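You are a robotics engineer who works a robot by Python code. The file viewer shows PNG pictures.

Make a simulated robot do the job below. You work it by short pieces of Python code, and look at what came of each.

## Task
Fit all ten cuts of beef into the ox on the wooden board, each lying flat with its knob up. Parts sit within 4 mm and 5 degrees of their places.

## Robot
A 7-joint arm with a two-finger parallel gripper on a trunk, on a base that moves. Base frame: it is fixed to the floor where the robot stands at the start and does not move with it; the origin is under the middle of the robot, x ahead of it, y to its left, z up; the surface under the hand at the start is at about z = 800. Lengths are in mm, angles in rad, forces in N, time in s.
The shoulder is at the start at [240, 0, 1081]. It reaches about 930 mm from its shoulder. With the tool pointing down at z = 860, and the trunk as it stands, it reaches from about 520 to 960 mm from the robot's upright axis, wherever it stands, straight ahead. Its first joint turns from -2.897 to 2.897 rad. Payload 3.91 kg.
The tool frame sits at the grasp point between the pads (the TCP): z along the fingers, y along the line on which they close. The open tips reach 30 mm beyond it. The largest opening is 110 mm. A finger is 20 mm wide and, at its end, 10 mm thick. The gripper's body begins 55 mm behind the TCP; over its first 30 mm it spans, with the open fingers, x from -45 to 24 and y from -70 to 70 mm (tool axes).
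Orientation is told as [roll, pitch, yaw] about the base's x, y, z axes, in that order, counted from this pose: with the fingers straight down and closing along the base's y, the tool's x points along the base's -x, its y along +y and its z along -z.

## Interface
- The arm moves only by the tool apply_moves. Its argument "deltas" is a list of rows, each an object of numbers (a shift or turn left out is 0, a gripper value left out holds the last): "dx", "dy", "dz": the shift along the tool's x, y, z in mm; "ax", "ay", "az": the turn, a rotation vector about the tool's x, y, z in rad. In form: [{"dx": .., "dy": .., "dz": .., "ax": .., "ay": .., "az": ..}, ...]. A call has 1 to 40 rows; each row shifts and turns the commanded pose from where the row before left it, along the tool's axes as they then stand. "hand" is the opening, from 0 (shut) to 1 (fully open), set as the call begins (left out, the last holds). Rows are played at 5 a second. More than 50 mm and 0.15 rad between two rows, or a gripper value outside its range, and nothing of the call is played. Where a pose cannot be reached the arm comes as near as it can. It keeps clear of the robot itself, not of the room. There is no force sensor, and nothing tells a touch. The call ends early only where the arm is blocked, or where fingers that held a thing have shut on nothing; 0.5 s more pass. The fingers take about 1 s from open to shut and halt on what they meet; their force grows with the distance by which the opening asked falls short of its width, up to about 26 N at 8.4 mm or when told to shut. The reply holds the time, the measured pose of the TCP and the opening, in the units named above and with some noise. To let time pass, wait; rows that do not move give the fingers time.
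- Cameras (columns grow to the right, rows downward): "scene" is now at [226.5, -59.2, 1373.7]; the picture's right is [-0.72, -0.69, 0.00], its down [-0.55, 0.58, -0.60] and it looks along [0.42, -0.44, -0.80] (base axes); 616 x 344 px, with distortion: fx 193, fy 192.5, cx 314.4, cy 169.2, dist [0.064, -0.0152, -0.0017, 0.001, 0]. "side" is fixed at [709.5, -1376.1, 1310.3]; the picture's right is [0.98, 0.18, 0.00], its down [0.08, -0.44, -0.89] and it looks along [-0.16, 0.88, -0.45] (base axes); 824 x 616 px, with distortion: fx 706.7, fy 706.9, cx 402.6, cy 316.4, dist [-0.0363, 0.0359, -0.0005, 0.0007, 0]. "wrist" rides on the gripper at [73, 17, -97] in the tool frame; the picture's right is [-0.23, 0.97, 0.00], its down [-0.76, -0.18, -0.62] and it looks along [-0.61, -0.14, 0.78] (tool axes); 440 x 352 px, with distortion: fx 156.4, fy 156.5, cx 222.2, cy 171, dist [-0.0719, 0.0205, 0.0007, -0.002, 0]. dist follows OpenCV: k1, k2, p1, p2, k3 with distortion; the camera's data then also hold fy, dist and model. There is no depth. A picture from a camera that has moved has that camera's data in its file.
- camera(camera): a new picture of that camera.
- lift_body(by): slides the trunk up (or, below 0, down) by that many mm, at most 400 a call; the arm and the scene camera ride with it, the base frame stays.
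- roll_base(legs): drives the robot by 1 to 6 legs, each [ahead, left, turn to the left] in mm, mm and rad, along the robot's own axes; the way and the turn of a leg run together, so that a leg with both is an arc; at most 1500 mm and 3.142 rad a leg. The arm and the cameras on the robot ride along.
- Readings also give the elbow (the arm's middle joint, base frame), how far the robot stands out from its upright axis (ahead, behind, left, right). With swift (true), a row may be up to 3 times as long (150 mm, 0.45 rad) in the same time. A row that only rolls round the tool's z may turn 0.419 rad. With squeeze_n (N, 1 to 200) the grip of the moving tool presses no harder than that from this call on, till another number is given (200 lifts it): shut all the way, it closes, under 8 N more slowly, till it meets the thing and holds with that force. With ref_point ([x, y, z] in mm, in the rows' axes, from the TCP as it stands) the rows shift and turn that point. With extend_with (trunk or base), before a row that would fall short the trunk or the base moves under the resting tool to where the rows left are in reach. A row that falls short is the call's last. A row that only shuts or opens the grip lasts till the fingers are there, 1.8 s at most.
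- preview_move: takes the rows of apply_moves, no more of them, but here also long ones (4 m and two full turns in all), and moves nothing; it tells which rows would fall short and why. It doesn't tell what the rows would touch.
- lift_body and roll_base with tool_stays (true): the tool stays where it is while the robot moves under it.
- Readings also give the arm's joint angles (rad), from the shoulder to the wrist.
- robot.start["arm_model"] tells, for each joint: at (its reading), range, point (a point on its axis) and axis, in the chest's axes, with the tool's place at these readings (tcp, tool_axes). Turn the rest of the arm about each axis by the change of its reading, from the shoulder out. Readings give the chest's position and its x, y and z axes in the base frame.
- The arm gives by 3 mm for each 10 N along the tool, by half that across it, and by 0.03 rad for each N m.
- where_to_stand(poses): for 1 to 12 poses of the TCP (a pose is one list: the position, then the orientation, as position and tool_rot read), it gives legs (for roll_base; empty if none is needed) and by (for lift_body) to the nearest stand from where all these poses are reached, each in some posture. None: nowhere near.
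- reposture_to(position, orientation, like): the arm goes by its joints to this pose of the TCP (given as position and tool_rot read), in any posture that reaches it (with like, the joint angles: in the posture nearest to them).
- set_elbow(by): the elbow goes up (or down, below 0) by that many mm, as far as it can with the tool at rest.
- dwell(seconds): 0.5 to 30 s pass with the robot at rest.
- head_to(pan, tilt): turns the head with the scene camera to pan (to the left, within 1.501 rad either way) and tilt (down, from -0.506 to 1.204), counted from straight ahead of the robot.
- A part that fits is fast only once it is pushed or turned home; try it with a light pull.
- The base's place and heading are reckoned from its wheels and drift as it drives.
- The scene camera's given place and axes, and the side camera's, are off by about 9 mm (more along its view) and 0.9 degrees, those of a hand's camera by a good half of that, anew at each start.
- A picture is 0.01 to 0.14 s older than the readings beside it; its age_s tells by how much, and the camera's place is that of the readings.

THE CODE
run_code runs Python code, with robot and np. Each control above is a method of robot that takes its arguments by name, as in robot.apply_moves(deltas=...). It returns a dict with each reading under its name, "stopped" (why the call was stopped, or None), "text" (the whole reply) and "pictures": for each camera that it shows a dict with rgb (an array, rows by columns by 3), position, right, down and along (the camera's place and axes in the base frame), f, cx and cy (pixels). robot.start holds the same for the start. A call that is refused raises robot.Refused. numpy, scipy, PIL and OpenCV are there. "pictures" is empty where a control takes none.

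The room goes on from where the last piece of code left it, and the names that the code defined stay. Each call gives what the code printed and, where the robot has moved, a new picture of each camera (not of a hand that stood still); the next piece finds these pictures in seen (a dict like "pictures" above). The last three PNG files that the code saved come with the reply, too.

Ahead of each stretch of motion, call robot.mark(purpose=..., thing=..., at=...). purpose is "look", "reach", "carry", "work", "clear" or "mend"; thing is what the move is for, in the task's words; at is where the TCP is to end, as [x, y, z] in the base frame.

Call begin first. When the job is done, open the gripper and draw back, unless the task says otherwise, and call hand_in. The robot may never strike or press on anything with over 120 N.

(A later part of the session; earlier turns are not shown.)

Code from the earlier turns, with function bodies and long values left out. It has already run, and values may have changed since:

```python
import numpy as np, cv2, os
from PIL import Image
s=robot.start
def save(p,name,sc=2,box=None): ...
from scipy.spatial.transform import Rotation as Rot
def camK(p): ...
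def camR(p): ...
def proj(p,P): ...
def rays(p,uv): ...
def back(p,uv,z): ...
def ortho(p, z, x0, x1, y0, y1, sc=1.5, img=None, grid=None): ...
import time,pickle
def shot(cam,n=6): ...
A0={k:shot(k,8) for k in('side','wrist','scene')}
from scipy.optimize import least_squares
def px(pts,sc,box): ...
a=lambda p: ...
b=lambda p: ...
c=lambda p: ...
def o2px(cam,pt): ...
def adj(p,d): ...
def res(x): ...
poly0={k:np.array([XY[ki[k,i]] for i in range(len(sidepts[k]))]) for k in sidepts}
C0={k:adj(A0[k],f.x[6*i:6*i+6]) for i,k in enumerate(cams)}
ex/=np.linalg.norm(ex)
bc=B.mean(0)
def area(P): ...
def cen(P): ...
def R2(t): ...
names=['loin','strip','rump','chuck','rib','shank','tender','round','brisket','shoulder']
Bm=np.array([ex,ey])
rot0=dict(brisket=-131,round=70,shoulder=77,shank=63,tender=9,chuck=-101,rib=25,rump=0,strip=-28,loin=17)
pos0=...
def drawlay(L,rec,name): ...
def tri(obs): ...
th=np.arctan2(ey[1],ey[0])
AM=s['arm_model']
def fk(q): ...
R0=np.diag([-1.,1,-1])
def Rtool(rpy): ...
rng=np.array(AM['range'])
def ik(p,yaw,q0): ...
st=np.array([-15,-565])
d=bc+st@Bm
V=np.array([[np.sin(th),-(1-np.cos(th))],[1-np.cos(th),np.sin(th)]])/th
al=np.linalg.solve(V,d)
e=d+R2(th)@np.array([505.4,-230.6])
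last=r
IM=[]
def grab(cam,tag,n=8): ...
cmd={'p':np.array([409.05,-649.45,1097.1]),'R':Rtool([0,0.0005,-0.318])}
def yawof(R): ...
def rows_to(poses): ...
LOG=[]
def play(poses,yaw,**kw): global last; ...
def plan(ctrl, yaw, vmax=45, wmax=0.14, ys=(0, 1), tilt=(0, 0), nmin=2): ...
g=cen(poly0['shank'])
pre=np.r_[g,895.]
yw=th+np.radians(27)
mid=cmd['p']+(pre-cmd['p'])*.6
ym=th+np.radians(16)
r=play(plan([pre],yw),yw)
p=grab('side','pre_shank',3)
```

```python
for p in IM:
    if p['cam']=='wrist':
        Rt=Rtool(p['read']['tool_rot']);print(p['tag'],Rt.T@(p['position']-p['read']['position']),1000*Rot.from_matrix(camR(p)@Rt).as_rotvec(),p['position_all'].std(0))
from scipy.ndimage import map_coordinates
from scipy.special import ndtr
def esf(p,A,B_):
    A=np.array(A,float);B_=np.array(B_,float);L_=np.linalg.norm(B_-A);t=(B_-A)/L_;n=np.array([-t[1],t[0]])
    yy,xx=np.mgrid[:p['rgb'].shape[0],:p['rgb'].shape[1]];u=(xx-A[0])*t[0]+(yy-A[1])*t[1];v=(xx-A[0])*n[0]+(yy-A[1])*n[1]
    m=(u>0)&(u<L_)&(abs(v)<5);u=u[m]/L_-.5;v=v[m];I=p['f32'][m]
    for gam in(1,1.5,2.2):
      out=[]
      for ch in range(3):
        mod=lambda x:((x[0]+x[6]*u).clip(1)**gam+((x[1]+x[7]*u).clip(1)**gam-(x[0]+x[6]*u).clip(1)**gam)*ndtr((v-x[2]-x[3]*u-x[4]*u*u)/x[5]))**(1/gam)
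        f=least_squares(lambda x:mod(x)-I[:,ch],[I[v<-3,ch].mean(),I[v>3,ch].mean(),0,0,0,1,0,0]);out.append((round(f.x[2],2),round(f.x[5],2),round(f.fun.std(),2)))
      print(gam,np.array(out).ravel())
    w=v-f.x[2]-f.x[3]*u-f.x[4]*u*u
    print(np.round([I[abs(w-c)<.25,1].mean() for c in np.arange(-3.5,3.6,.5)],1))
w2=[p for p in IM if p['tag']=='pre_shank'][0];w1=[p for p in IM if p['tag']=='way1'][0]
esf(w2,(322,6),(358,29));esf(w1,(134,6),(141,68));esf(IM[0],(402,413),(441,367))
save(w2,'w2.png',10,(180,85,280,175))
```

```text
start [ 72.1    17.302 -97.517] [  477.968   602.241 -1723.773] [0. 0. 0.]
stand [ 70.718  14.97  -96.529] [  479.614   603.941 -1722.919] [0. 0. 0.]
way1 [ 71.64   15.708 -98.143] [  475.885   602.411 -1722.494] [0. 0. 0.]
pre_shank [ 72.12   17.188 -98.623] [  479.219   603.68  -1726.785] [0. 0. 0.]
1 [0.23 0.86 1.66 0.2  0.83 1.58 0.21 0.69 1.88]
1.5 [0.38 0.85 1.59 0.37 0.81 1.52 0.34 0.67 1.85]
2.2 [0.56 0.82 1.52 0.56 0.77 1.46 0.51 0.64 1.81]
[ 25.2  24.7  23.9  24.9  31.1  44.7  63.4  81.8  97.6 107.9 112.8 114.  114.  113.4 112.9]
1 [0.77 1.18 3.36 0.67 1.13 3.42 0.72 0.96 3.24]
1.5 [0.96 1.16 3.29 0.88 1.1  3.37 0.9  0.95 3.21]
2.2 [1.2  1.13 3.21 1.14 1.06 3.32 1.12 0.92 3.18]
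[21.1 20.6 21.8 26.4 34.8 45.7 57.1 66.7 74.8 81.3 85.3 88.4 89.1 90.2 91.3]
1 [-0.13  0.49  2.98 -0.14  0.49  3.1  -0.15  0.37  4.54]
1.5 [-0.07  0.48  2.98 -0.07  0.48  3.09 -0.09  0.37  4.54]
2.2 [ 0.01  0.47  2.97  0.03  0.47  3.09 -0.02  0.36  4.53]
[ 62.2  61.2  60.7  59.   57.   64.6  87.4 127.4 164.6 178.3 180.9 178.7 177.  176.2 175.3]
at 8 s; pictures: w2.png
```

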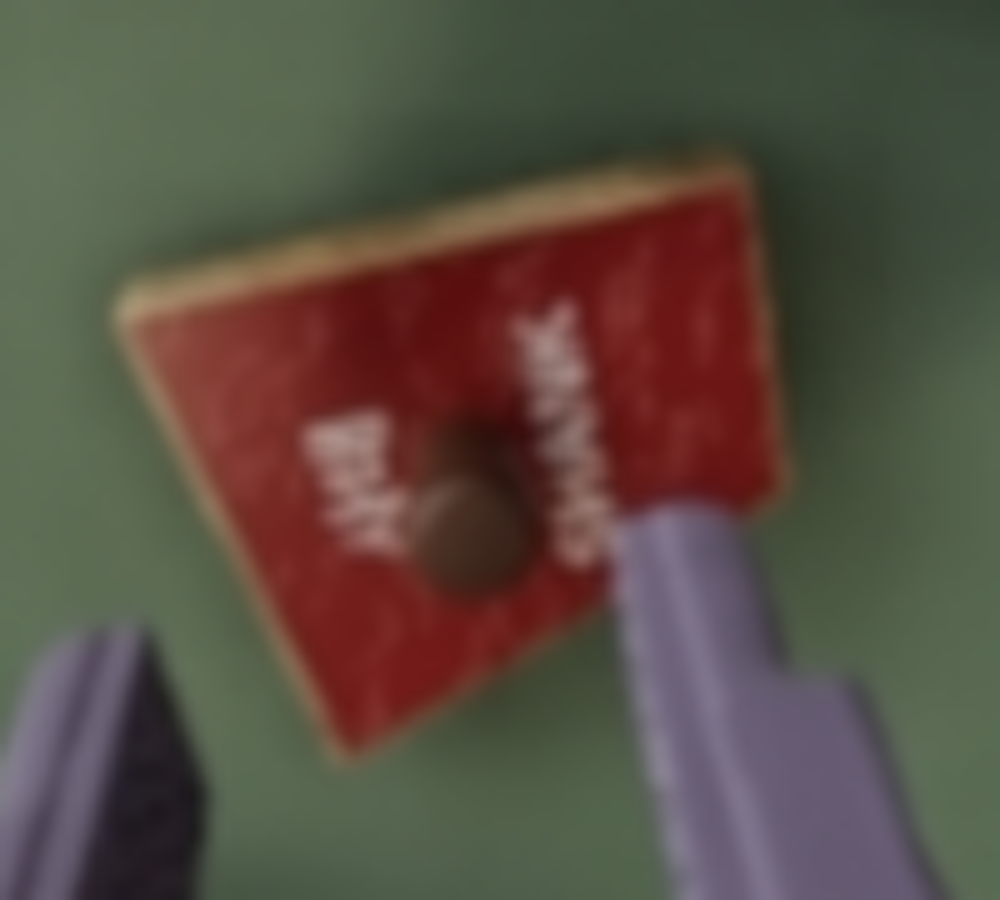

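```python
lib=r'''
import numpy as np, cv2
from scipy.ndimage import map_coordinates, spline_filter
from scipy.special import ndtr
# model: G = scalars, SH = polygons (clockwise), INST = body poses [x,y,dz,rx,ry,theta], camera corrections
def inst_z(n):
    k=INST[n]['kind'];return G['zt']+G['T'] if k=='table' else G['zf']+G['T'] if k=='placed' else G['zb'] if k=='board' else 0.
def inst_T(n):
    v=INST[n]['v'];return Rot.from_rotvec([v[3],v[4],0]).as_matrix()@Rot.from_rotvec([0,0,v[5]]).as_matrix(),np.array([v[0],v[1],v[2]+inst_z(n)])
def camof(p):
    q=dict(p)
    if p['cam']=='wrist':
        he=CAM['he'];d=p['d'];Rw=Rot.from_rotvec(d[3:]).as_matrix()@p['Rt'];pw=p['pt']+d[:3]
        q['position']=pw+Rw@(HE_t+he[:3]);R=(Rw@Rot.from_rotvec(he[3:]).as_matrix()@HE_R).T;q['tcp']=pw;q['Rw']=Rw
        q['f']=p['f']*(1+CAM['in'][0]);q['fy']=p['fy']*(1+CAM['in'][0]+CAM['in'][1]);q['cx']=p['cx']+100*CAM['in'][2];q['cy']=p['cy']+100*CAM['in'][3]
        q['dist']=p['dist']+np.r_[CAM['in'][4:6],0,0,0]
    else:
        d=CAM[p['ck']];b=CAM0[p['ck']];q['position']=b[0]+d[:3];R=b[1]@Rot.from_rotvec(d[3:]).as_matrix().T
    q['right'],q['down'],q['along']=R;return q
def edge_local(shape,i,t,lev):
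    P=SH[shape];j=(i+1)%len(P);e=P[j]-P[i];e=e/np.linalg.norm(e,axis=-1,keepdims=True);n=np.stack([-e[...,1],e[...,0]],-1)
    xy=P[i]*(1-t)[:,None]+P[j]*t[:,None];z=np.zeros(len(t));lev=np.broadcast_to(lev,t.shape)
    if shape in names:
        xy=xy+n*(G['dl']*(lev>0))[:,None];z=-G['T']*(lev==1)
    elif shape=='recess': z=(G['zf']-G['zb'])*(lev==1)
    elif shape=='board': z=(G['zt']-G['zb'])*(lev==1)
    else: z=z+G['zd']
    return np.c_[xy,z]
def hull(m,q,X,val=1):
    uv=proj(q,X);uv=uv[uv[:,0]>-9e3]
    if len(uv)>2: cv2.fillConvexPoly(m,cv2.convexHull(np.int32(np.clip(uv,-3000,3000)*8)),val,8,3)
def box(x,y,z): return np.array([[a,b,c] for a in x for b in y for c in z],float)
ang=np.linspace(0,2*np.pi,16,endpoint=False);circ=np.c_[np.cos(ang),np.sin(ang),0*ang]
sph=np.vstack([circ,circ[:,[0,2,1]],circ[:,[2,0,1]]])
def prism(n):
    P=SH[INST[n]['shape']];R,t=inst_T(n);return np.vstack([np.c_[P,np.zeros(len(P))],np.c_[P,np.full(len(P),-G['T'])]])@R.T+t
def masks(p,q):
    m=np.zeros(p['rgb'].shape[:2],np.uint8);w=p['read']['width']/2
    Rw,pw=(q['Rw'],q['tcp']) if p['cam']=='wrist' else (Rtool(p['read']['tool_rot']),np.array(p['read']['position']))
    for sg in(1,-1):
        hull(m,q,box((-11,11),(sg*(w-1),sg*(w+12)),(31,-55))@Rw.T+pw);hull(m,q,box((-11,11),(sg*(w-1),sg*(w+16)),(5,-55))@Rw.T+pw)
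    if p['cam']=='wrist':
        cv2.fillPoly(m,[np.int32([(0,352),(48,286),(82,233),(145,216),(290,198),(360,194),(412,255),(440,280),(440,352)])],1)
        f=p['f32'];m|=cv2.morphologyEx(((f[...,2]>f[...,0]+3)&(f[...,2]>f[...,1]+10)).astype(np.uint8),cv2.MORPH_OPEN,np.ones((3,3),np.uint8))
    else:
        hull(m,q,box((-48,28),(-72,72),(-50,-210))@Rw.T+pw);hull(m,q,box((50,105),(-10,45),(-80,-150))@Rw.T+pw)
        pts=np.array(fk(p['read']['joint angles'])[2])@np.array(p['read']['chest axes'])+p['read']['chest position']
        for a,b in((1,2),(2,3),(3,4),(4,5)): hull(m,q,np.vstack([pts[a]+60*sph,pts[b]+60*sph]))
    own={}
    for n in p['inst']:
        R,t=inst_T(n);k=np.r_[KN[INST[n]['shape']],0]
        hull(m,q,np.vstack([circ*7+k,circ*8.5+k+[0,0,G['hk']]])@R.T+t)
        o=np.zeros_like(m);hull(o,q,prism(n));own[n]=o
    return cv2.dilate(m,np.ones((3,3),np.uint8)),own
SIG={'wrist':.85,'side':.55,'scene':.55}
WOOD={'wrist':(165,135,88),'side':(215,185,130),'scene':(218,182,120)}
GAM=2.0
def measure(p,rng_=2.0,only=None):
    q=camof(p);m,own=masks(p,q);H,Wd=m.shape;sg=SIG[p['cam']]
    wd=(np.array(WOOD[p['cam']])/255.)**GAM;wd/=np.linalg.norm(wd);u2=np.cross(wd,[0,0,1.]);u2/=np.linalg.norm(u2);Bc=np.array([wd,u2,np.cross(wd,u2)])
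    if 'lin' not in p: L_=(p['f32']/255.)**GAM@Bc.T;p['lin']=[spline_filter(L_[...,c],3,output=np.float32) for c in range(3)]
    bm=np.zeros_like(m);R,t=inst_T('board');Pb=SH['board'];tt=np.linspace(0,1,30)
    if p['cam']!='wrist': hull(bm,q,np.c_[Pb,np.zeros(4)]@R.T+t)
    out=[];items=[('board',k) for k in BOARDSH]+[(n,INST[n]['shape']) for n in p['inst']]
    for n,shape in items:
        if only is not None and n not in only: continue
        R,t0=inst_T(n);mm=m.copy();kind=INST[n]['kind'];piece=shape in names
        for n2,o in own.items():
            if n2!=n and (not piece or INST[n2]['kind']=='held'): mm|=cv2.dilate(o,np.ones((3,3),np.uint8))
        if kind=='table': mm|=bm
        for i in range(len(SH[shape])):
            if (shape,i) in SKIP: continue
            tt=np.linspace(0,1,201);uv=proj(q,edge_local(shape,i,tt,0)@R.T+t0)
            ok=(uv[:,0]>3)&(uv[:,0]<Wd-4)&(uv[:,1]>3)&(uv[:,1]<H-4)
            if ok.sum()<3: continue
            tt=tt[ok];uv=uv[ok];sl=np.r_[0,np.cumsum(np.linalg.norm(np.diff(uv,axis=0),axis=1))];mg=3*sg+.5
            if sl[-1]<2*mg+3: continue
            N=max(1,int(round((sl[-1]-2*mg)/(6 if piece else 8))));seg=(sl[-1]-2*mg)/N
            ts=np.interp(mg+seg*(np.arange(N)+.5),sl,tt)
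            X=edge_local(shape,i,ts,0)@R.T+t0;U=proj(q,X);Tn=proj(q,edge_local(shape,i,ts+1e-3,0)@R.T+t0)-U;Tn/=np.linalg.norm(Tn,axis=1)[:,None]+1e-12
            Nn=np.c_[Tn[:,1],-Tn[:,0]]
            wb=((proj(q,edge_local(shape,i,ts,1)@R.T+t0)-U)*Nn).sum(1);wr=((proj(q,edge_local(shape,i,ts,2)@R.T+t0)-U)*Nn).sum(1)
            if shape=='recess': Nn=-Nn;wb=-wb
            for j in range(N):
                w=max(wb[j],wr[j],0) if (piece or shape in('recess','board')) else 0
                if kind=='placed': w=max(wr[j]*(1+1.1/G['dl']),wr[j]+(wb[j]-wr[j])*.2)
                if w>25: continue
                ext=2.2*sg+1.0+rng_*.6;ss=np.arange(-ext,w+ext+.01,.5);al=np.linspace(-seg/2,seg/2,7)*.86
                XY=U[j]+ss[:,None,None]*Nn[j]+al[None,:,None]*Tn[j]
                if XY[...,0].min()<0 or XY[...,0].max()>Wd-1 or XY[...,1].min()<0 or XY[...,1].max()>H-1: continue
                if mm[np.int32(XY[...,1]+.5),np.int32(XY[...,0]+.5)].any(): continue
                Y=np.stack([map_coordinates(c,[XY[...,1],XY[...,0]],order=3,prefilter=False).mean(1) for c in p['lin']],1)
                two=w>3.2*sg and kind!='placed';g=np.arange(-rng_,rng_+.01,.25);s0c=0;s1c=0
                for it in range(2):
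                    if two: S0,S1=[a.ravel() for a in np.meshgrid(s0c+g,s1c+g)]
                    else: S0=S1=s0c+g
                    F0=ndtr((ss[None]-S0[:,None])/sg);F1=ndtr((ss[None]-S1[:,None]-w)/sg)
                    if piece:
                        A=np.stack([1-F0,F0-F1,F1],-1);lam=(1e-4,1.,1.)
                    else:
                        A=np.stack([1-F0+.8*(F0-F1),F0-F1,F1],-1);lam=(.02 if two else .5,.5,.5)
                    AtA=np.einsum('gsi,gsj->gij',A,A);E=np.zeros(len(S0));Cs=[]
                    for c in range(3):
                        b=np.einsum('gsi,s->gi',A,Y[:,c]);x=np.linalg.solve(AtA+np.diag([1e-6,lam[c],1e-6]),b[...,None])[...,0]
                        E+=((Y[:,c]**2).sum()-(x*b).sum(1))*(.3 if (c==0 and piece) else 1);Cs.append(x)
                    k=np.argmin(E*(1+.05*(S1-S0)**2));s0c,s1c=S0[k],S1[k];g=np.arange(-.2,.21,.04)
                if max(abs(s0c),abs(s1c) if not piece else 0)>rng_: continue
                Cc=np.array([x[k] for x in Cs]).T;rgb=np.clip(Cc@Bc,1e-5,None)**(1/GAM)*255;ci,co=rgb[0],rgb[2]
                rms=np.sqrt(max(E[k],0)/len(ss));isw=lambda c:.66<c[1]/c[0]<.96 and c[0]>70
                if piece:
                    con=np.linalg.norm(Cc[0,1:])
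                    if ci[1]/ci[0]>.72 or rms>.3*con: continue
                    sd=np.hypot(.1,2*rms/con)
                    out.append((n,shape,i,ts[j],0,*(U[j]+s0c*Nn[j]),*Nn[j],sd,0))
                    con=np.linalg.norm(Cc[1]-Cc[2])
                    if two and abs(s1c)<rng_ and rms<.12*con and (co[1]>co[0]*.95 or co[0]<rgb[1][0]*.7): out.append((n,shape,i,ts[j],1,*(U[j]+(s1c+w)*Nn[j]+Tn[j]*((proj(q,edge_local(shape,i,ts[j:j+1],1)@R.T+t0)[0]-U[j])@Tn[j])),*Nn[j],np.hypot(.25,3*rms/con),1))
                else:
                    con=np.linalg.norm(Cc[0]-Cc[2])
                    if shape=='recess': good=isw(ci) and co[0]<.7*ci[0] and co[1]<.85*co[0]
                    elif shape=='board': good=isw(ci) and co[1]>co[0]*.98
                    else: good=isw(co) and ci[1]/ci[0]<.76 and ci[1]<.82*co[1]
                    if not good or rms>.1*con: continue
                    sd=np.hypot(.12,3*rms/con);ty=2 if shape=='recess' else 1 if shape=='board' else 3
                    if w==0: out.append((n,shape,i,ts[j],0,*(U[j]+s0c*Nn[j]),*Nn[j],sd,ty))
                    else: out.append((n,shape,i,ts[j],1,*(U[j]+(s1c+w)*Nn[j]),*Nn[j],sd*(1.5 if two else 2),ty))
    D={}
    for o in out: D.setdefault(o[:2],[]).append(o[2:])
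    D={k:np.array(v) for k,v in D.items()}
    for (n,shape),a in D.items():   # slide each sample along its edge to the point nearest to what was seen
        R,t0=inst_T(n);ii=a[:,0].astype(int)
        for it in range(2):
            U=proj(q,edge_local(shape,ii,a[:,1],a[:,2])@R.T+t0);Tn=(proj(q,edge_local(shape,ii,a[:,1]+1e-3,a[:,2])@R.T+t0)-U)*1e3
            a[:,1]+=((a[:,3:5]-U)*Tn).sum(1)/(Tn**2).sum(1)
    if only is None: p['obs']=D
    else: p['obs']={**{k:v for k,v in p['obs'].items() if k[0] not in only},**D}
    return len(out)
def solve(imgs,free=None,iters=4,verbose=True):
    # free: None for everything, else the set of block names that may move
    blocks={}
    def add(key,arr,mu,sd):
        if free is None or key in free or key[0] in free: blocks[key]=(arr,np.broadcast_to(mu,arr.shape).ravel().copy(),np.broadcast_to(sd,arr.shape).ravel())
    Gv=np.array([G[k] for k in GK]);add(('G',),Gv,GMU,GSD)
    for k in CAM: add(('cam',k),CAM[k],CAMMU.get(k,0),CAMSD[k])
    for k in BIAS: add(('bias',k),BIAS[k],0,.08)
    for k in SH: add(('sh',k),SH[k],SH0[k],2.)
    for n in ['board']+sorted({n for p in imgs for n in p['inst']}): add(('inst',n),INST[n]['v'],INST[n]['mu'],INST[n]['sd'])
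    for p in imgs:
        if p['cam']=='wrist': add(('img',p['tag']),p['d'],0,p['dsd'])
    off={};N=0
    for k,b in blocks.items(): off[k]=N;N+=b[0].size
    for it in range(iters):
        Hs=np.zeros((N,N));gr=np.zeros(N);stat={}
        for k,(arr,mu,sd) in blocks.items():
            ix=off[k]+np.arange(arr.size);Hs[ix,ix]+=1/sd**2;gr[ix]+=(arr.ravel()-mu)/sd**2
        for p in imgs:
            q=camof(p);rs=[];p['res']={}
            qi=[]
            if p['cam']=='wrist' and ('cam','in') in off:
                for c in range(6): CAM['in'][c]+=1e-4;qi.append(camof(p));CAM['in'][c]-=1e-4
            for (n,shape),a in p['obs'].items():
                R,t0=inst_T(n);ii=a[:,0].astype(int);t=a[:,1];lev=a[:,2];Nn=a[:,5:7];ty=a[:,8].astype(int);M=len(a)
                X=edge_local(shape,ii,t,lev)@R.T+t0;U=proj(q,np.stack([X,X+[.01,0,0],X+[0,.01,0],X+[0,0,.01]]))
                g=np.stack([((U[c+1]-U[0])*Nn).sum(1)*100 for c in range(3)],1)
                r=((U[0]-a[:,3:5])*Nn).sum(1)+BIAS[p['cam']][ty];J={};P=SH[shape];nv=len(P)
                gl=g@R;Js=np.zeros((M,nv,2));Js[np.arange(M),ii]=gl[:,:2]*(1-t)[:,None];Js[np.arange(M),(ii+1)%nv]=gl[:,:2]*t[:,None];J['sh',shape]=Js.reshape(M,-1)
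                J['inst',n]=np.c_[g,np.cross(X-t0,g)];J['bias',p['cam']]=np.eye(4)[ty]
                Jg=np.zeros((M,len(GK)));kind=INST[n]['kind'];gz=g[:,2];b1=lev==1
                if shape in names:
                    e=P[(ii+1)%nv]-P[ii];e/=np.linalg.norm(e,axis=1)[:,None];Jg[:,4]=(gl[:,1]*e[:,0]-gl[:,0]*e[:,1])*b1;Jg[:,3]=-gz*b1
                    if kind!='held': Jg[:,0 if kind=='table' else 1]=gz;Jg[:,3]+=gz
                else:
                    Jg[:,2]=gz*~b1;Jg[:,1 if shape=='recess' else 0]=gz*b1
                    if shape not in('recess','board'): Jg[:,5]=gz
                J['G',]=Jg
                if p['cam']=='wrist':
                    J['img',p['tag']]=np.c_[-g,-np.cross(X-q['tcp'],g)];J['cam','he']=np.c_[-g@q['Rw'],-np.cross(X-q['position'],g)@q['Rw']]
                    if qi: J['cam','in']=np.stack([((proj(c,X)-U[0])*Nn).sum(1)*1e4 for c in qi],1)
                else: J['cam',p['ck']]=np.c_[-g,-np.cross(X-q['position'],g)]
                w=1/a[:,7]**2/(1+(r/a[:,7]/(2.5 if it else 6))**2)*.5
                if kind in('board','table'): w=w*p.get('wt',1)
                ks=[k for k in J if k in off];rs.append(r);p['res'][n,shape]=r
                if not ks: continue
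                Jm=np.hstack([J[k] for k in ks]);ix=np.concatenate([off[k]+np.arange(J[k].shape[1]) for k in ks])
                Hs[np.ix_(ix,ix)]+=Jm.T@(Jm*w[:,None]);gr[ix]+=Jm.T@(r*w)
            if rs: rs=np.concatenate(rs);stat[p['cam'][:2]+':'+p['tag']]=(len(rs),round(float(1.48*np.median(abs(rs))),2))
        dx=-np.linalg.solve(Hs,gr)
        for k,(arr,mu,sd) in blocks.items(): arr+=dx[off[k]:off[k]+arr.size].reshape(arr.shape)
        for k,v in zip(GK,Gv): G[k]=float(v)
    sdv=np.sqrt(np.diag(np.linalg.inv(Hs)))
    if verbose: print(stat)
    return {k:sdv[off[k]:off[k]+b[0].size] for k,b in blocks.items()}
def overlay(p,name,sc=3,bx=None,lines=True):
    q=camof(p);bx=bx or (0,0,p['rgb'].shape[1],p['rgb'].shape[0])
    im=cv2.resize(np.ascontiguousarray(p['rgb'][bx[1]:bx[3],bx[0]:bx[2]]),None,fx=sc,fy=sc,interpolation=cv2.INTER_CUBIC);T=lambda uv:np.int32(((uv-bx[:2]+.5)*sc-.5)*8)
    for n,shape in ([('board',k) for k in BOARDSH]+[(n,INST[n]['shape']) for n in p['inst']] if lines else []):
        R,t0=inst_T(n)
        for i in range(len(SH[shape])):
            uv=proj(q,edge_local(shape,i,np.linspace(0,1,20),0)@R.T+t0);uv=uv[uv[:,0]>-9e3]
            if len(uv)>1: cv2.polylines(im,[T(uv)],False,(0,255,255),1,cv2.LINE_AA,3)
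        if shape in names:
            for z,rr in((0,6.),(G['hk']-2,7.5)):
                uv=proj(q,(circ*rr+np.r_[KN[shape],z])@R.T+t0)
                if uv.min()>-9e3: cv2.polylines(im,[T(uv)],True,(255,255,0),1,cv2.LINE_AA,3)
    for a in p.get('obs',{}).values():
        for o in a: cv2.circle(im,tuple(int(v) for v in T(o[3:5])),12,(0,0,255) if o[2]==0 else (255,0,255),-1,cv2.LINE_AA,3)
    if p['cam']=='wrist':
        w=p['read']['width']/2
        for sg in(1,-1): cv2.polylines(im,[T(proj(q,np.array([[10,sg*w,-30],[10,sg*w,30],[10,sg*(w+10),30],[10,sg*w,30],[-10,sg*w,30],[-10,sg*w,-30]])@q['Rw'].T+q['tcp']))],False,(0,255,0),1,cv2.LINE_AA,3)
    Image.fromarray(im).save(name)
'''
open('lib.py','w').write(lib);exec(lib)
GK=['zt','zf','zb','T','dl','zd'];G=dict(zt=806.,zf=817.5,zb=825.5,T=10.5,dl=.6,zd=.1,hk=25.);GMU=np.array([806,817,825,10.5,.6,.1]);GSD=np.array([10,10,10,2,.4,.2])
SH={};INST={};KN={}
def newinst(n,shape,kind,v,sd=None):
    v=np.array(v,float);INST[n]=dict(shape=shape,kind=kind,v=v,mu=v.copy(),sd=np.array(sd or [5,5,1e-3,1e-5,1e-5,.1]))
thb=np.arctan2(ex[1],ex[0]);newinst('board','board','board',[*bc,0,0,0,thb],[10,10,1e-3,1e-5,1e-5,.05])
cc=lambda p:px(p,4,(190,250))
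dec={'head':[(1050,216),(1092,186),(1083,156),(1103,139),(1150,140),(1222,181),(1258,213)],
'leg1':[(785,236),(722,208),(640,192),(663,176),(752,198),(829,208)],'leg2':[(745,262),(682,243),(598,231),(620,217),(712,232),(776,243)],
'leg3':[(520,476),(392,458),(323,417),(350,400),(428,440),(572,469)],'hoof':[(275,516),(208,483),(253,456),(283,468),(338,465)]}
for k in('board','recess'): SH[k]=(poly0[k]-bc)@Bm.T
for k in dec: SH[k]=(back(C0['side'],cc(dec[k]),825.5)[:,:2]-bc)@Bm.T
BOARDSH=list(SH);SKIP={(k,len(dec[k])-1) for k in dec}
for k in names:
    c_=cen(poly0[k]);t_=thb-np.radians(rot0[k]);SH[k]=(poly0[k]-c_)@R2(t_);KN[k]=np.zeros(2);newinst(k+'0',k,'table',[*c_,0,0,0,t_])
SH0={k:v.copy() for k,v in SH.items()};print({k:round(area(v)) for k,v in SH.items()})
ws=[p for p in IM if p['cam']=='wrist']
HE_t=np.array([72.6,16.8,-97.4]);HE_R=Rot.from_matrix([Rtool(p['read']['tool_rot']).T@camR(p).T for p in ws]).mean().as_matrix()
def delta(q,p): return np.r_[q['position']-p['position'],Rot.from_matrix(camR(q).T@camR(p)).as_rotvec()]
dw=delta(C0['wrist'],A0['wrist'])
CAM={'he':np.r_[R0@dw[:3],R0@dw[3:]],'in':np.zeros(6),'side':delta(C0['side'],A0['side']),'scene0':delta(C0['scene'],A0['scene']),'scene':delta(C0['scene'],A0['scene'])}
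CAMSD={k:np.array([6,6,6,.01,.01,.01]) for k in CAM};CAMSD['he']=CAMSD['he']*.55;CAMSD['in']=np.array([4e-4,4e-4,4e-4,4e-4,1e-4,1e-4]);CAMMU={}
sc1=[p for p in IM if p['cam']=='scene'][1]
CAM0={'side':(A0['side']['position'],camR(A0['side'])),'scene0':(A0['scene']['position'],camR(A0['scene'])),'scene':(sc1['position'],camR(sc1))}
CUR={k:k+'0' for k in names}
def prep(p):
    p['inst']=list(CUR.values());p['obs']={}
    if p['cam']=='wrist':
        R1=Rtool(p['read']['tool_rot']);R2_=camR(p).T@HE_R.T;p['Rt']=Rot.from_matrix([R1,R2_]).mean(weights=[.7,.3]).as_matrix()
        p['pt']=.7*np.array(p['read']['position'])+.3*(p['position']-R2_@HE_t);p['d']=np.zeros(6);p['dsd']=np.array([.6,.6,.6,.002,.002,.002])
        if p['tag']=='start': p['dsd']=np.array([6,6,1,.002,.002,.01])
    else: p['ck']='scene0' if (p['cam']=='scene' and p['tag']=='start') else p['cam']
for p in IM: prep(p)
overlay(w1,'a.png');overlay(w2,'b.png');overlay(IM[-1],'c.png',4,(150,130,480,280))
```

```text
{'board': -148895, 'recess': -55140, 'head': -3977, 'leg1': -1441, 'leg2': -1049, 'leg3': -1274, 'hoof': -834, 'loin': -6748, 'strip': -3145, 'rump': -5268, 'chuck': -4197, 'rib': -8918, 'shank': -3635, 'tender': -3301, 'round': -5818, 'brisket': -4692, 'shoulder': -7084}
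at 8 s; pictures: a.png, b.png, c.png
```

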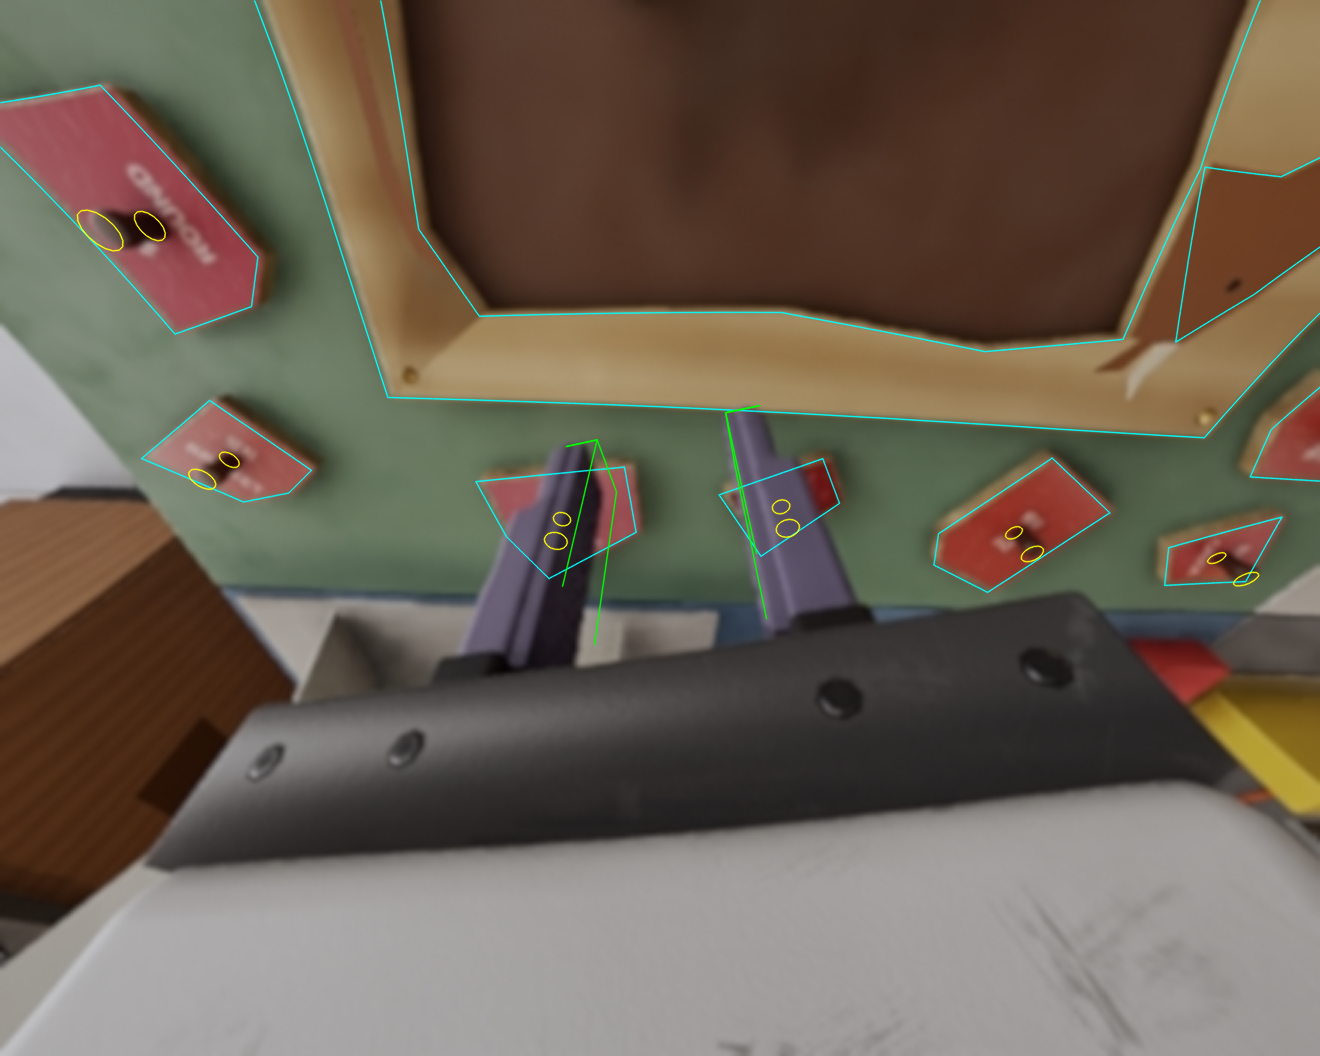

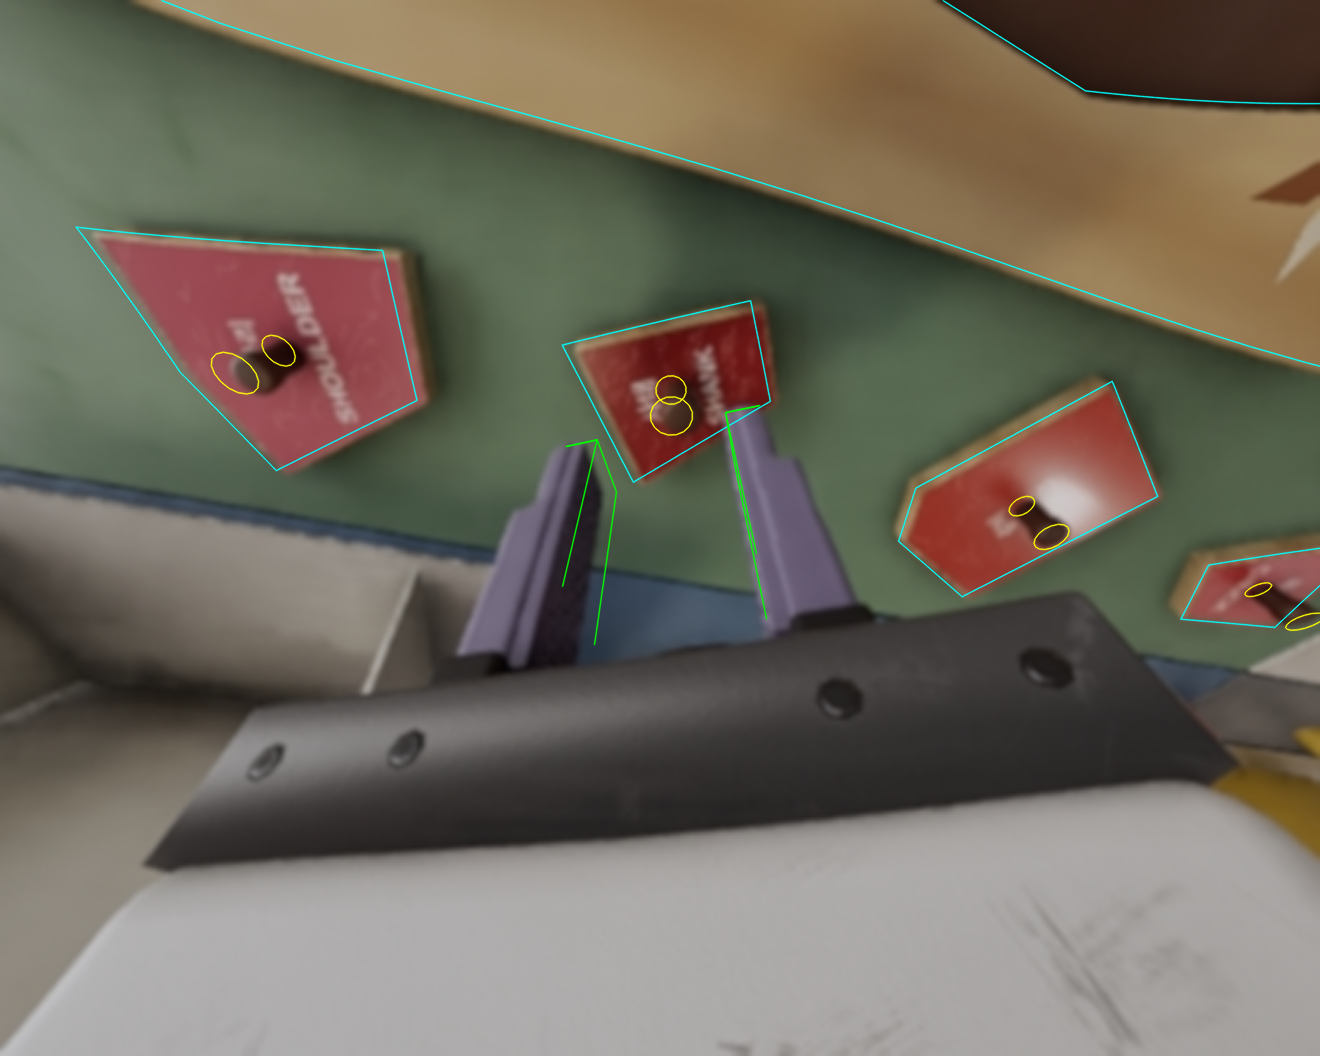

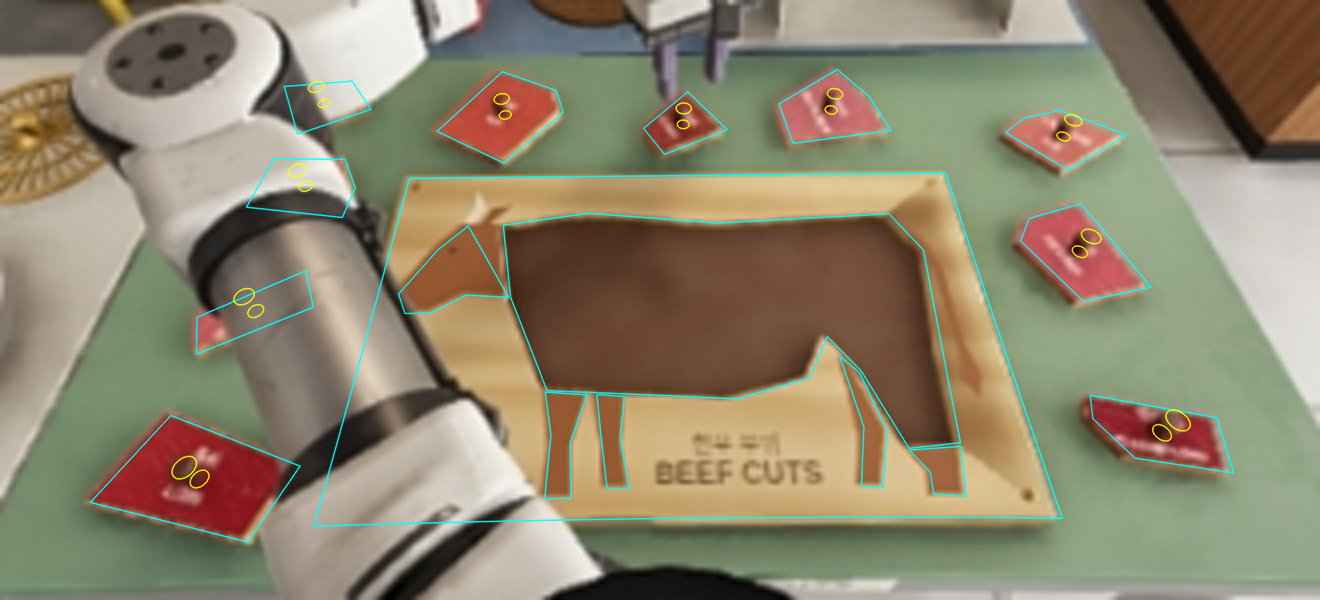

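```python
BIAS={k:np.zeros(4) for k in('wrist','side','scene')}
G['hk']=22.
CAM['he'][2]-=5;ws[0]['d'][2]=-5
t=time.time()
USE=[p for p in IM if not(p['cam']=='side' and p['tag']!='start')]
for rg in(3.5,3.,2.,1.5):
    for p in USE: measure(p,rg if p['cam']=='wrist' else min(rg,2.))
    sd=solve(USE,iters=5)
def report(sd):
    print({k:round(v,2) for k,v in G.items()},sd[('G',)])
    for k in CAM: print(k,CAM[k][:3],CAM[k][3:]*1000,'+-',sd.get(('cam',k),np.zeros(6))*[1,1,1,1e3,1e3,1e3])
    print(BIAS,INST['board']['v'],sd['inst','board'])
    B=SH['board'];print([round(np.linalg.norm(B[i]-B[i-1]),2) for i in range(4)])
report(sd)
for p in ws: print(p['tag'],p['d'][:3],p['d'][3:]*1000)
print(time.time()-t)
overlay(w1,'a.png');overlay(w2,'b.png');overlay(IM[0],'c.png',3,(130,225,670,616),False)
```

```text
{'si:start': (382, 0.16), 'wr:start': (152, 0.11), 'sc:start': (57, 0.13), 'wr:stand': (156, 0.15), 'sc:stand': (103, 0.1), 'wr:way1': (166, 0.18), 'wr:pre_shank': (107, 0.12), 'sc:pre_shank': (119, 0.13)}
{'si:start': (387, 0.18), 'wr:start': (160, 0.08), 'sc:start': (56, 0.15), 'wr:stand': (169, 0.12), 'sc:stand': (101, 0.1), 'wr:way1': (185, 0.13), 'wr:pre_shank': (204, 0.11), 'sc:pre_shank': (113, 0.1)}
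{'si:start': (390, 0.19), 'wr:start': (162, 0.09), 'sc:start': (57, 0.14), 'wr:stand': (172, 0.12), 'sc:stand': (100, 0.1), 'wr:way1': (185, 0.13), 'wr:pre_shank': (207, 0.11), 'sc:pre_shank': (111, 0.12)}
{'si:start': (381, 0.18), 'wr:start': (165, 0.08), 'sc:start': (58, 0.12), 'wr:stand': (176, 0.12), 'sc:stand': (104, 0.1), 'wr:way1': (186, 0.14), 'wr:pre_shank': (191, 0.1), 'sc:pre_shank': (113, 0.11)}
{'zt': 805.29, 'zf': 817.59, 'zb': 824.1, 'T': 9.97, 'dl': 0.6, 'zd': 0.43, 'hk': 22.0} [2.296 2.288 2.285 0.184 0.151 0.126]
he [ 2.197 -1.422  2.644] [-3.547 -2.466  4.991] +- [1.291 1.197 2.245 1.158 1.365 2.359]
in [ 0. -0.  0.] [-0.075  0.001 -0.022] +- [0.    0.    0.    0.397 0.098 0.083]
side [-1.081  1.689  1.754] [11.598 -3.758  3.481] +- [2.604 1.866 2.347 0.51  0.618 2.221]
scene0 [ 2.219 -0.794  3.245] [ 9.058  7.225 -6.953] +- [2.141 2.234 3.019 2.458 3.274 2.698]
scene [ 2.375 -0.514  4.145] [ 4.156 12.106 -9.719] +- [1.559 1.554 2.329 1.351 1.792 2.226]
{'wrist': array([ 0.011, -0.043, -0.163,  0.05 ]), 'side': array([ 0.005, -0.107,  0.035,  0.078]), 'scene': array([ 0.002,  0.014, -0.15 ,  0.055])} [ 534.068 -468.607    0.      -0.      -0.      -1.89 ] [1.205 1.184 0.001 0.    0.    0.003]
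[np.float64(299.05), np.float64(499.98), np.float64(299.3), np.float64(499.36)]
start [ 1.696  2.669 -0.552] [1.289 0.151 2.211]
stand [ 0.18  -0.533  0.275] [-0.358 -0.391  0.013]
way1 [ 0.627 -0.026 -0.061] [0.629 1.07  0.448]
pre_shank [-1.101  0.215 -0.104] [-0.958 -1.394 -1.158]
7.363216876983643
at 8 s; pictures: a.png, b.png, c.png
```

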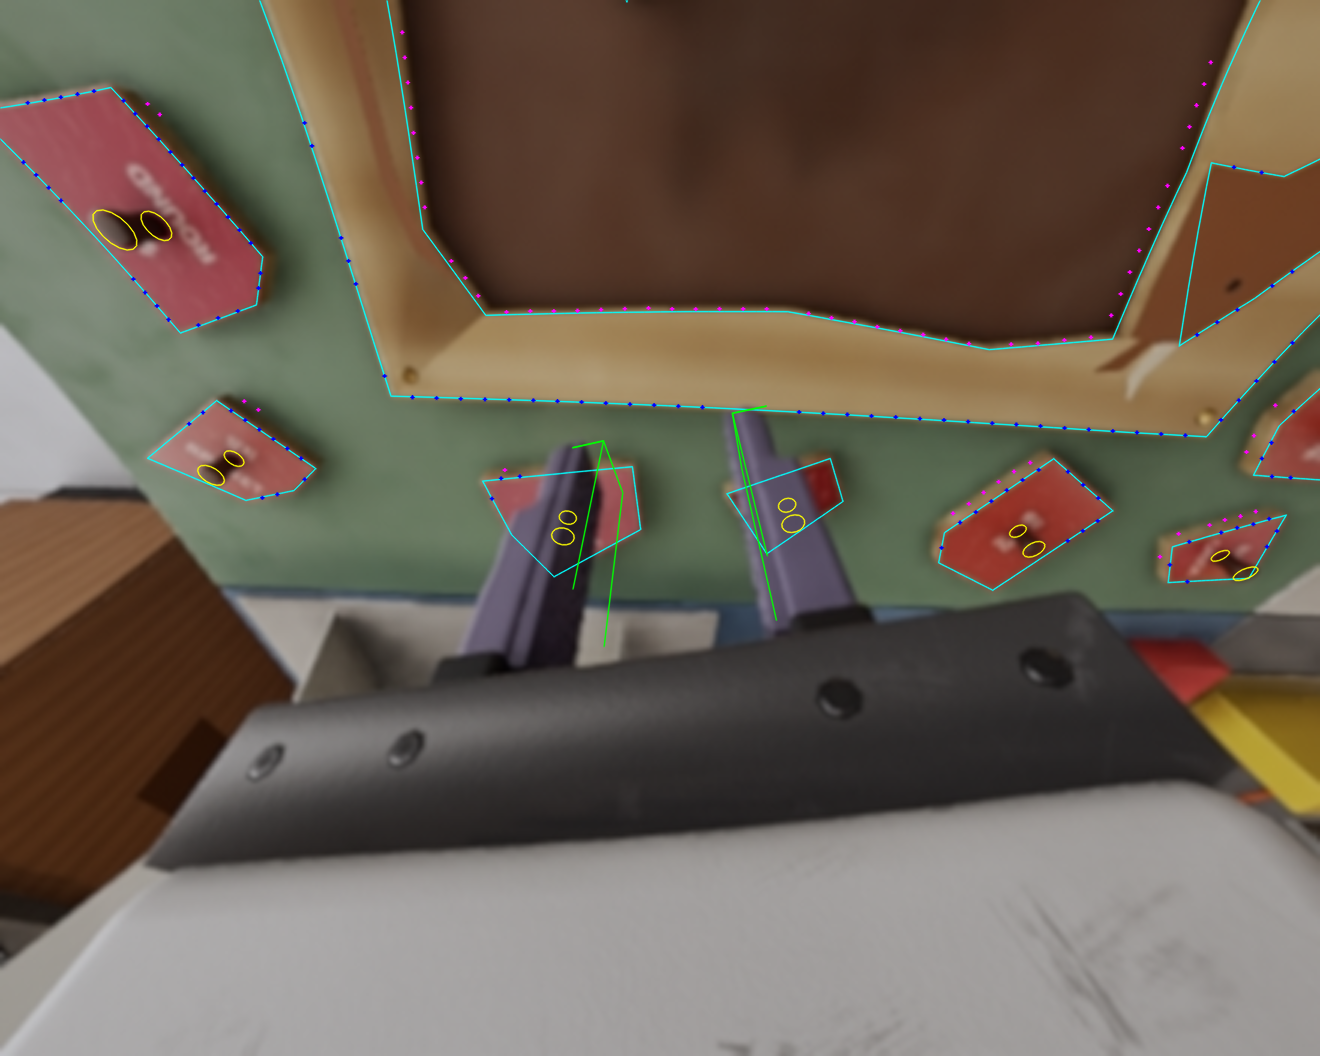

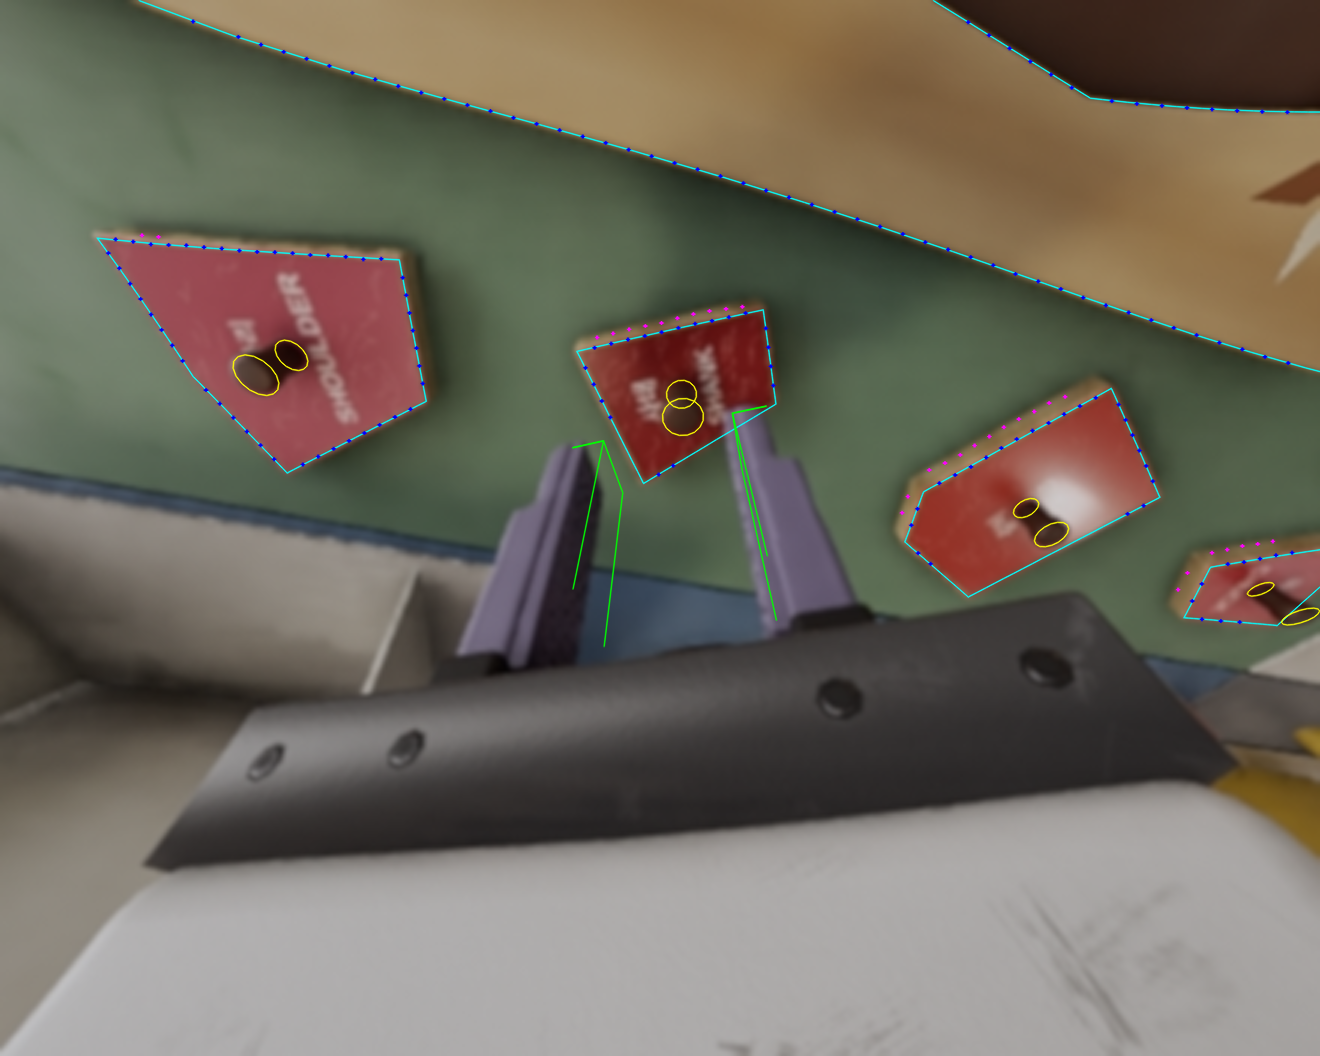

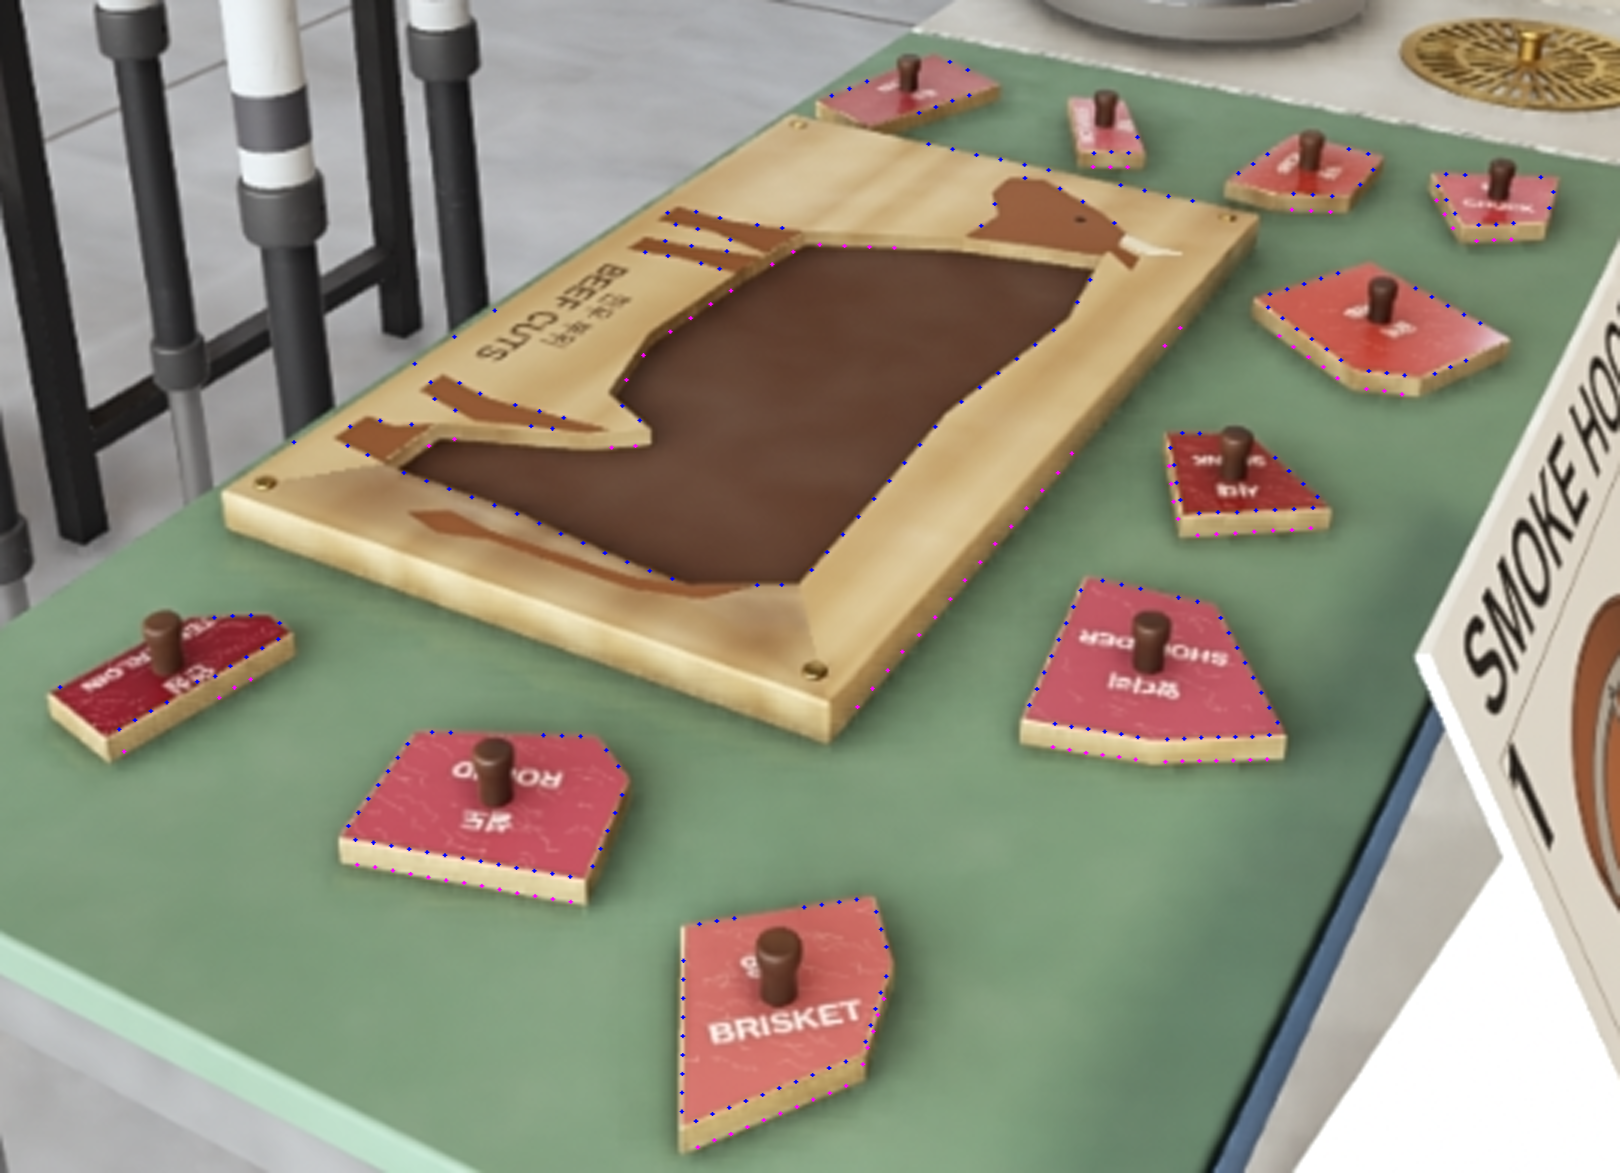

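```python
G['zf']=G['zb']-7.5;SH['recess'][2]+=[-2.5,0];SH['recess'][1]+=[-1,0]
for rg in(3.,2.5,2.,1.5):
    for p in USE: measure(p,rg)
    sd=solve(USE,iters=5,verbose=False)
report(sd);print(np.c_[SH['recess'],sd['sh','recess'].reshape(-1,2)])
sp=[p for p in IM if p['cam']=='side' and p['tag']=='pre_shank'][0]
def crop(p,bx,sc,gain=1): return cv2.resize(np.clip(p['f32'][bx[1]:bx[3],bx[0]:bx[2]]*gain,0,255).astype(np.uint8),None,fx=sc,fy=sc,interpolation=cv2.INTER_CUBIC)
Image.fromarray(np.vstack([crop(ws[1],(130,120,320,180),8,1.5),crop(w2,(130,120,320,180),8,1.5)])).save('a.png')
Image.fromarray(crop(sp,(500,295,590,410),9)).save('b.png')
overlay(IM[0],'c.png',4,(190,250,570,480))
```

```text
{'zt': 805.35, 'zf': 817.71, 'zb': 824.15, 'T': 9.98, 'dl': 0.58, 'zd': 0.44, 'hk': 22.0} [2.296 2.288 2.285 0.184 0.151 0.126]
he [ 2.299 -1.474  2.617] [-3.487 -2.654  4.914] +- [1.29  1.197 2.245 1.158 1.364 2.359]
in [ 0. -0.  0.] [-0.075  0.001 -0.02 ] +- [0.    0.    0.    0.397 0.098 0.083]
side [-1.156  1.688  1.874] [11.54  -3.834  3.512] +- [2.604 1.866 2.346 0.51  0.619 2.222]
scene0 [ 2.005 -0.92   3.001] [ 8.889  6.952 -6.738] +- [2.141 2.236 3.015 2.457 3.273 2.7  ]
scene [ 2.235 -0.53   4.094] [ 4.011 11.977 -9.635] +- [1.559 1.554 2.329 1.347 1.79  2.227]
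{'wrist': array([ 0.01 , -0.039, -0.167,  0.051]), 'side': array([ 0.004, -0.106,  0.044,  0.08 ]), 'scene': array([-0.002,  0.013, -0.148,  0.054])} [ 534.003 -468.651    0.      -0.      -0.      -1.889] [1.205 1.184 0.001 0.    0.    0.003]
[np.float64(299.06), np.float64(499.92), np.float64(299.31), np.float64(499.38)]
[[-105.94   -60.031    0.562    0.58 ]
 [-133.922   23.55     0.71     1.808]
 [-148.415   95.717    0.688    0.519]
 [ -80.878  106.425    0.654    0.458]
 [  33.608   94.619    1.331    0.442]
 [ 186.935  103.22     0.725    0.593]
 [ 209.664   64.795    0.546    1.452]
 [ 195.554 -100.736    0.49     1.081]
 [ 157.999 -102.448    0.809    0.92 ]
 [ 135.984  -45.376    1.568    1.822]
 [ 114.389  -13.788    0.726    1.141]
 [  95.289  -50.872    0.746    0.612]
 [  35.023  -67.557    1.137    0.432]]
at 8 s; pictures: a.png, b.png, c.png
```

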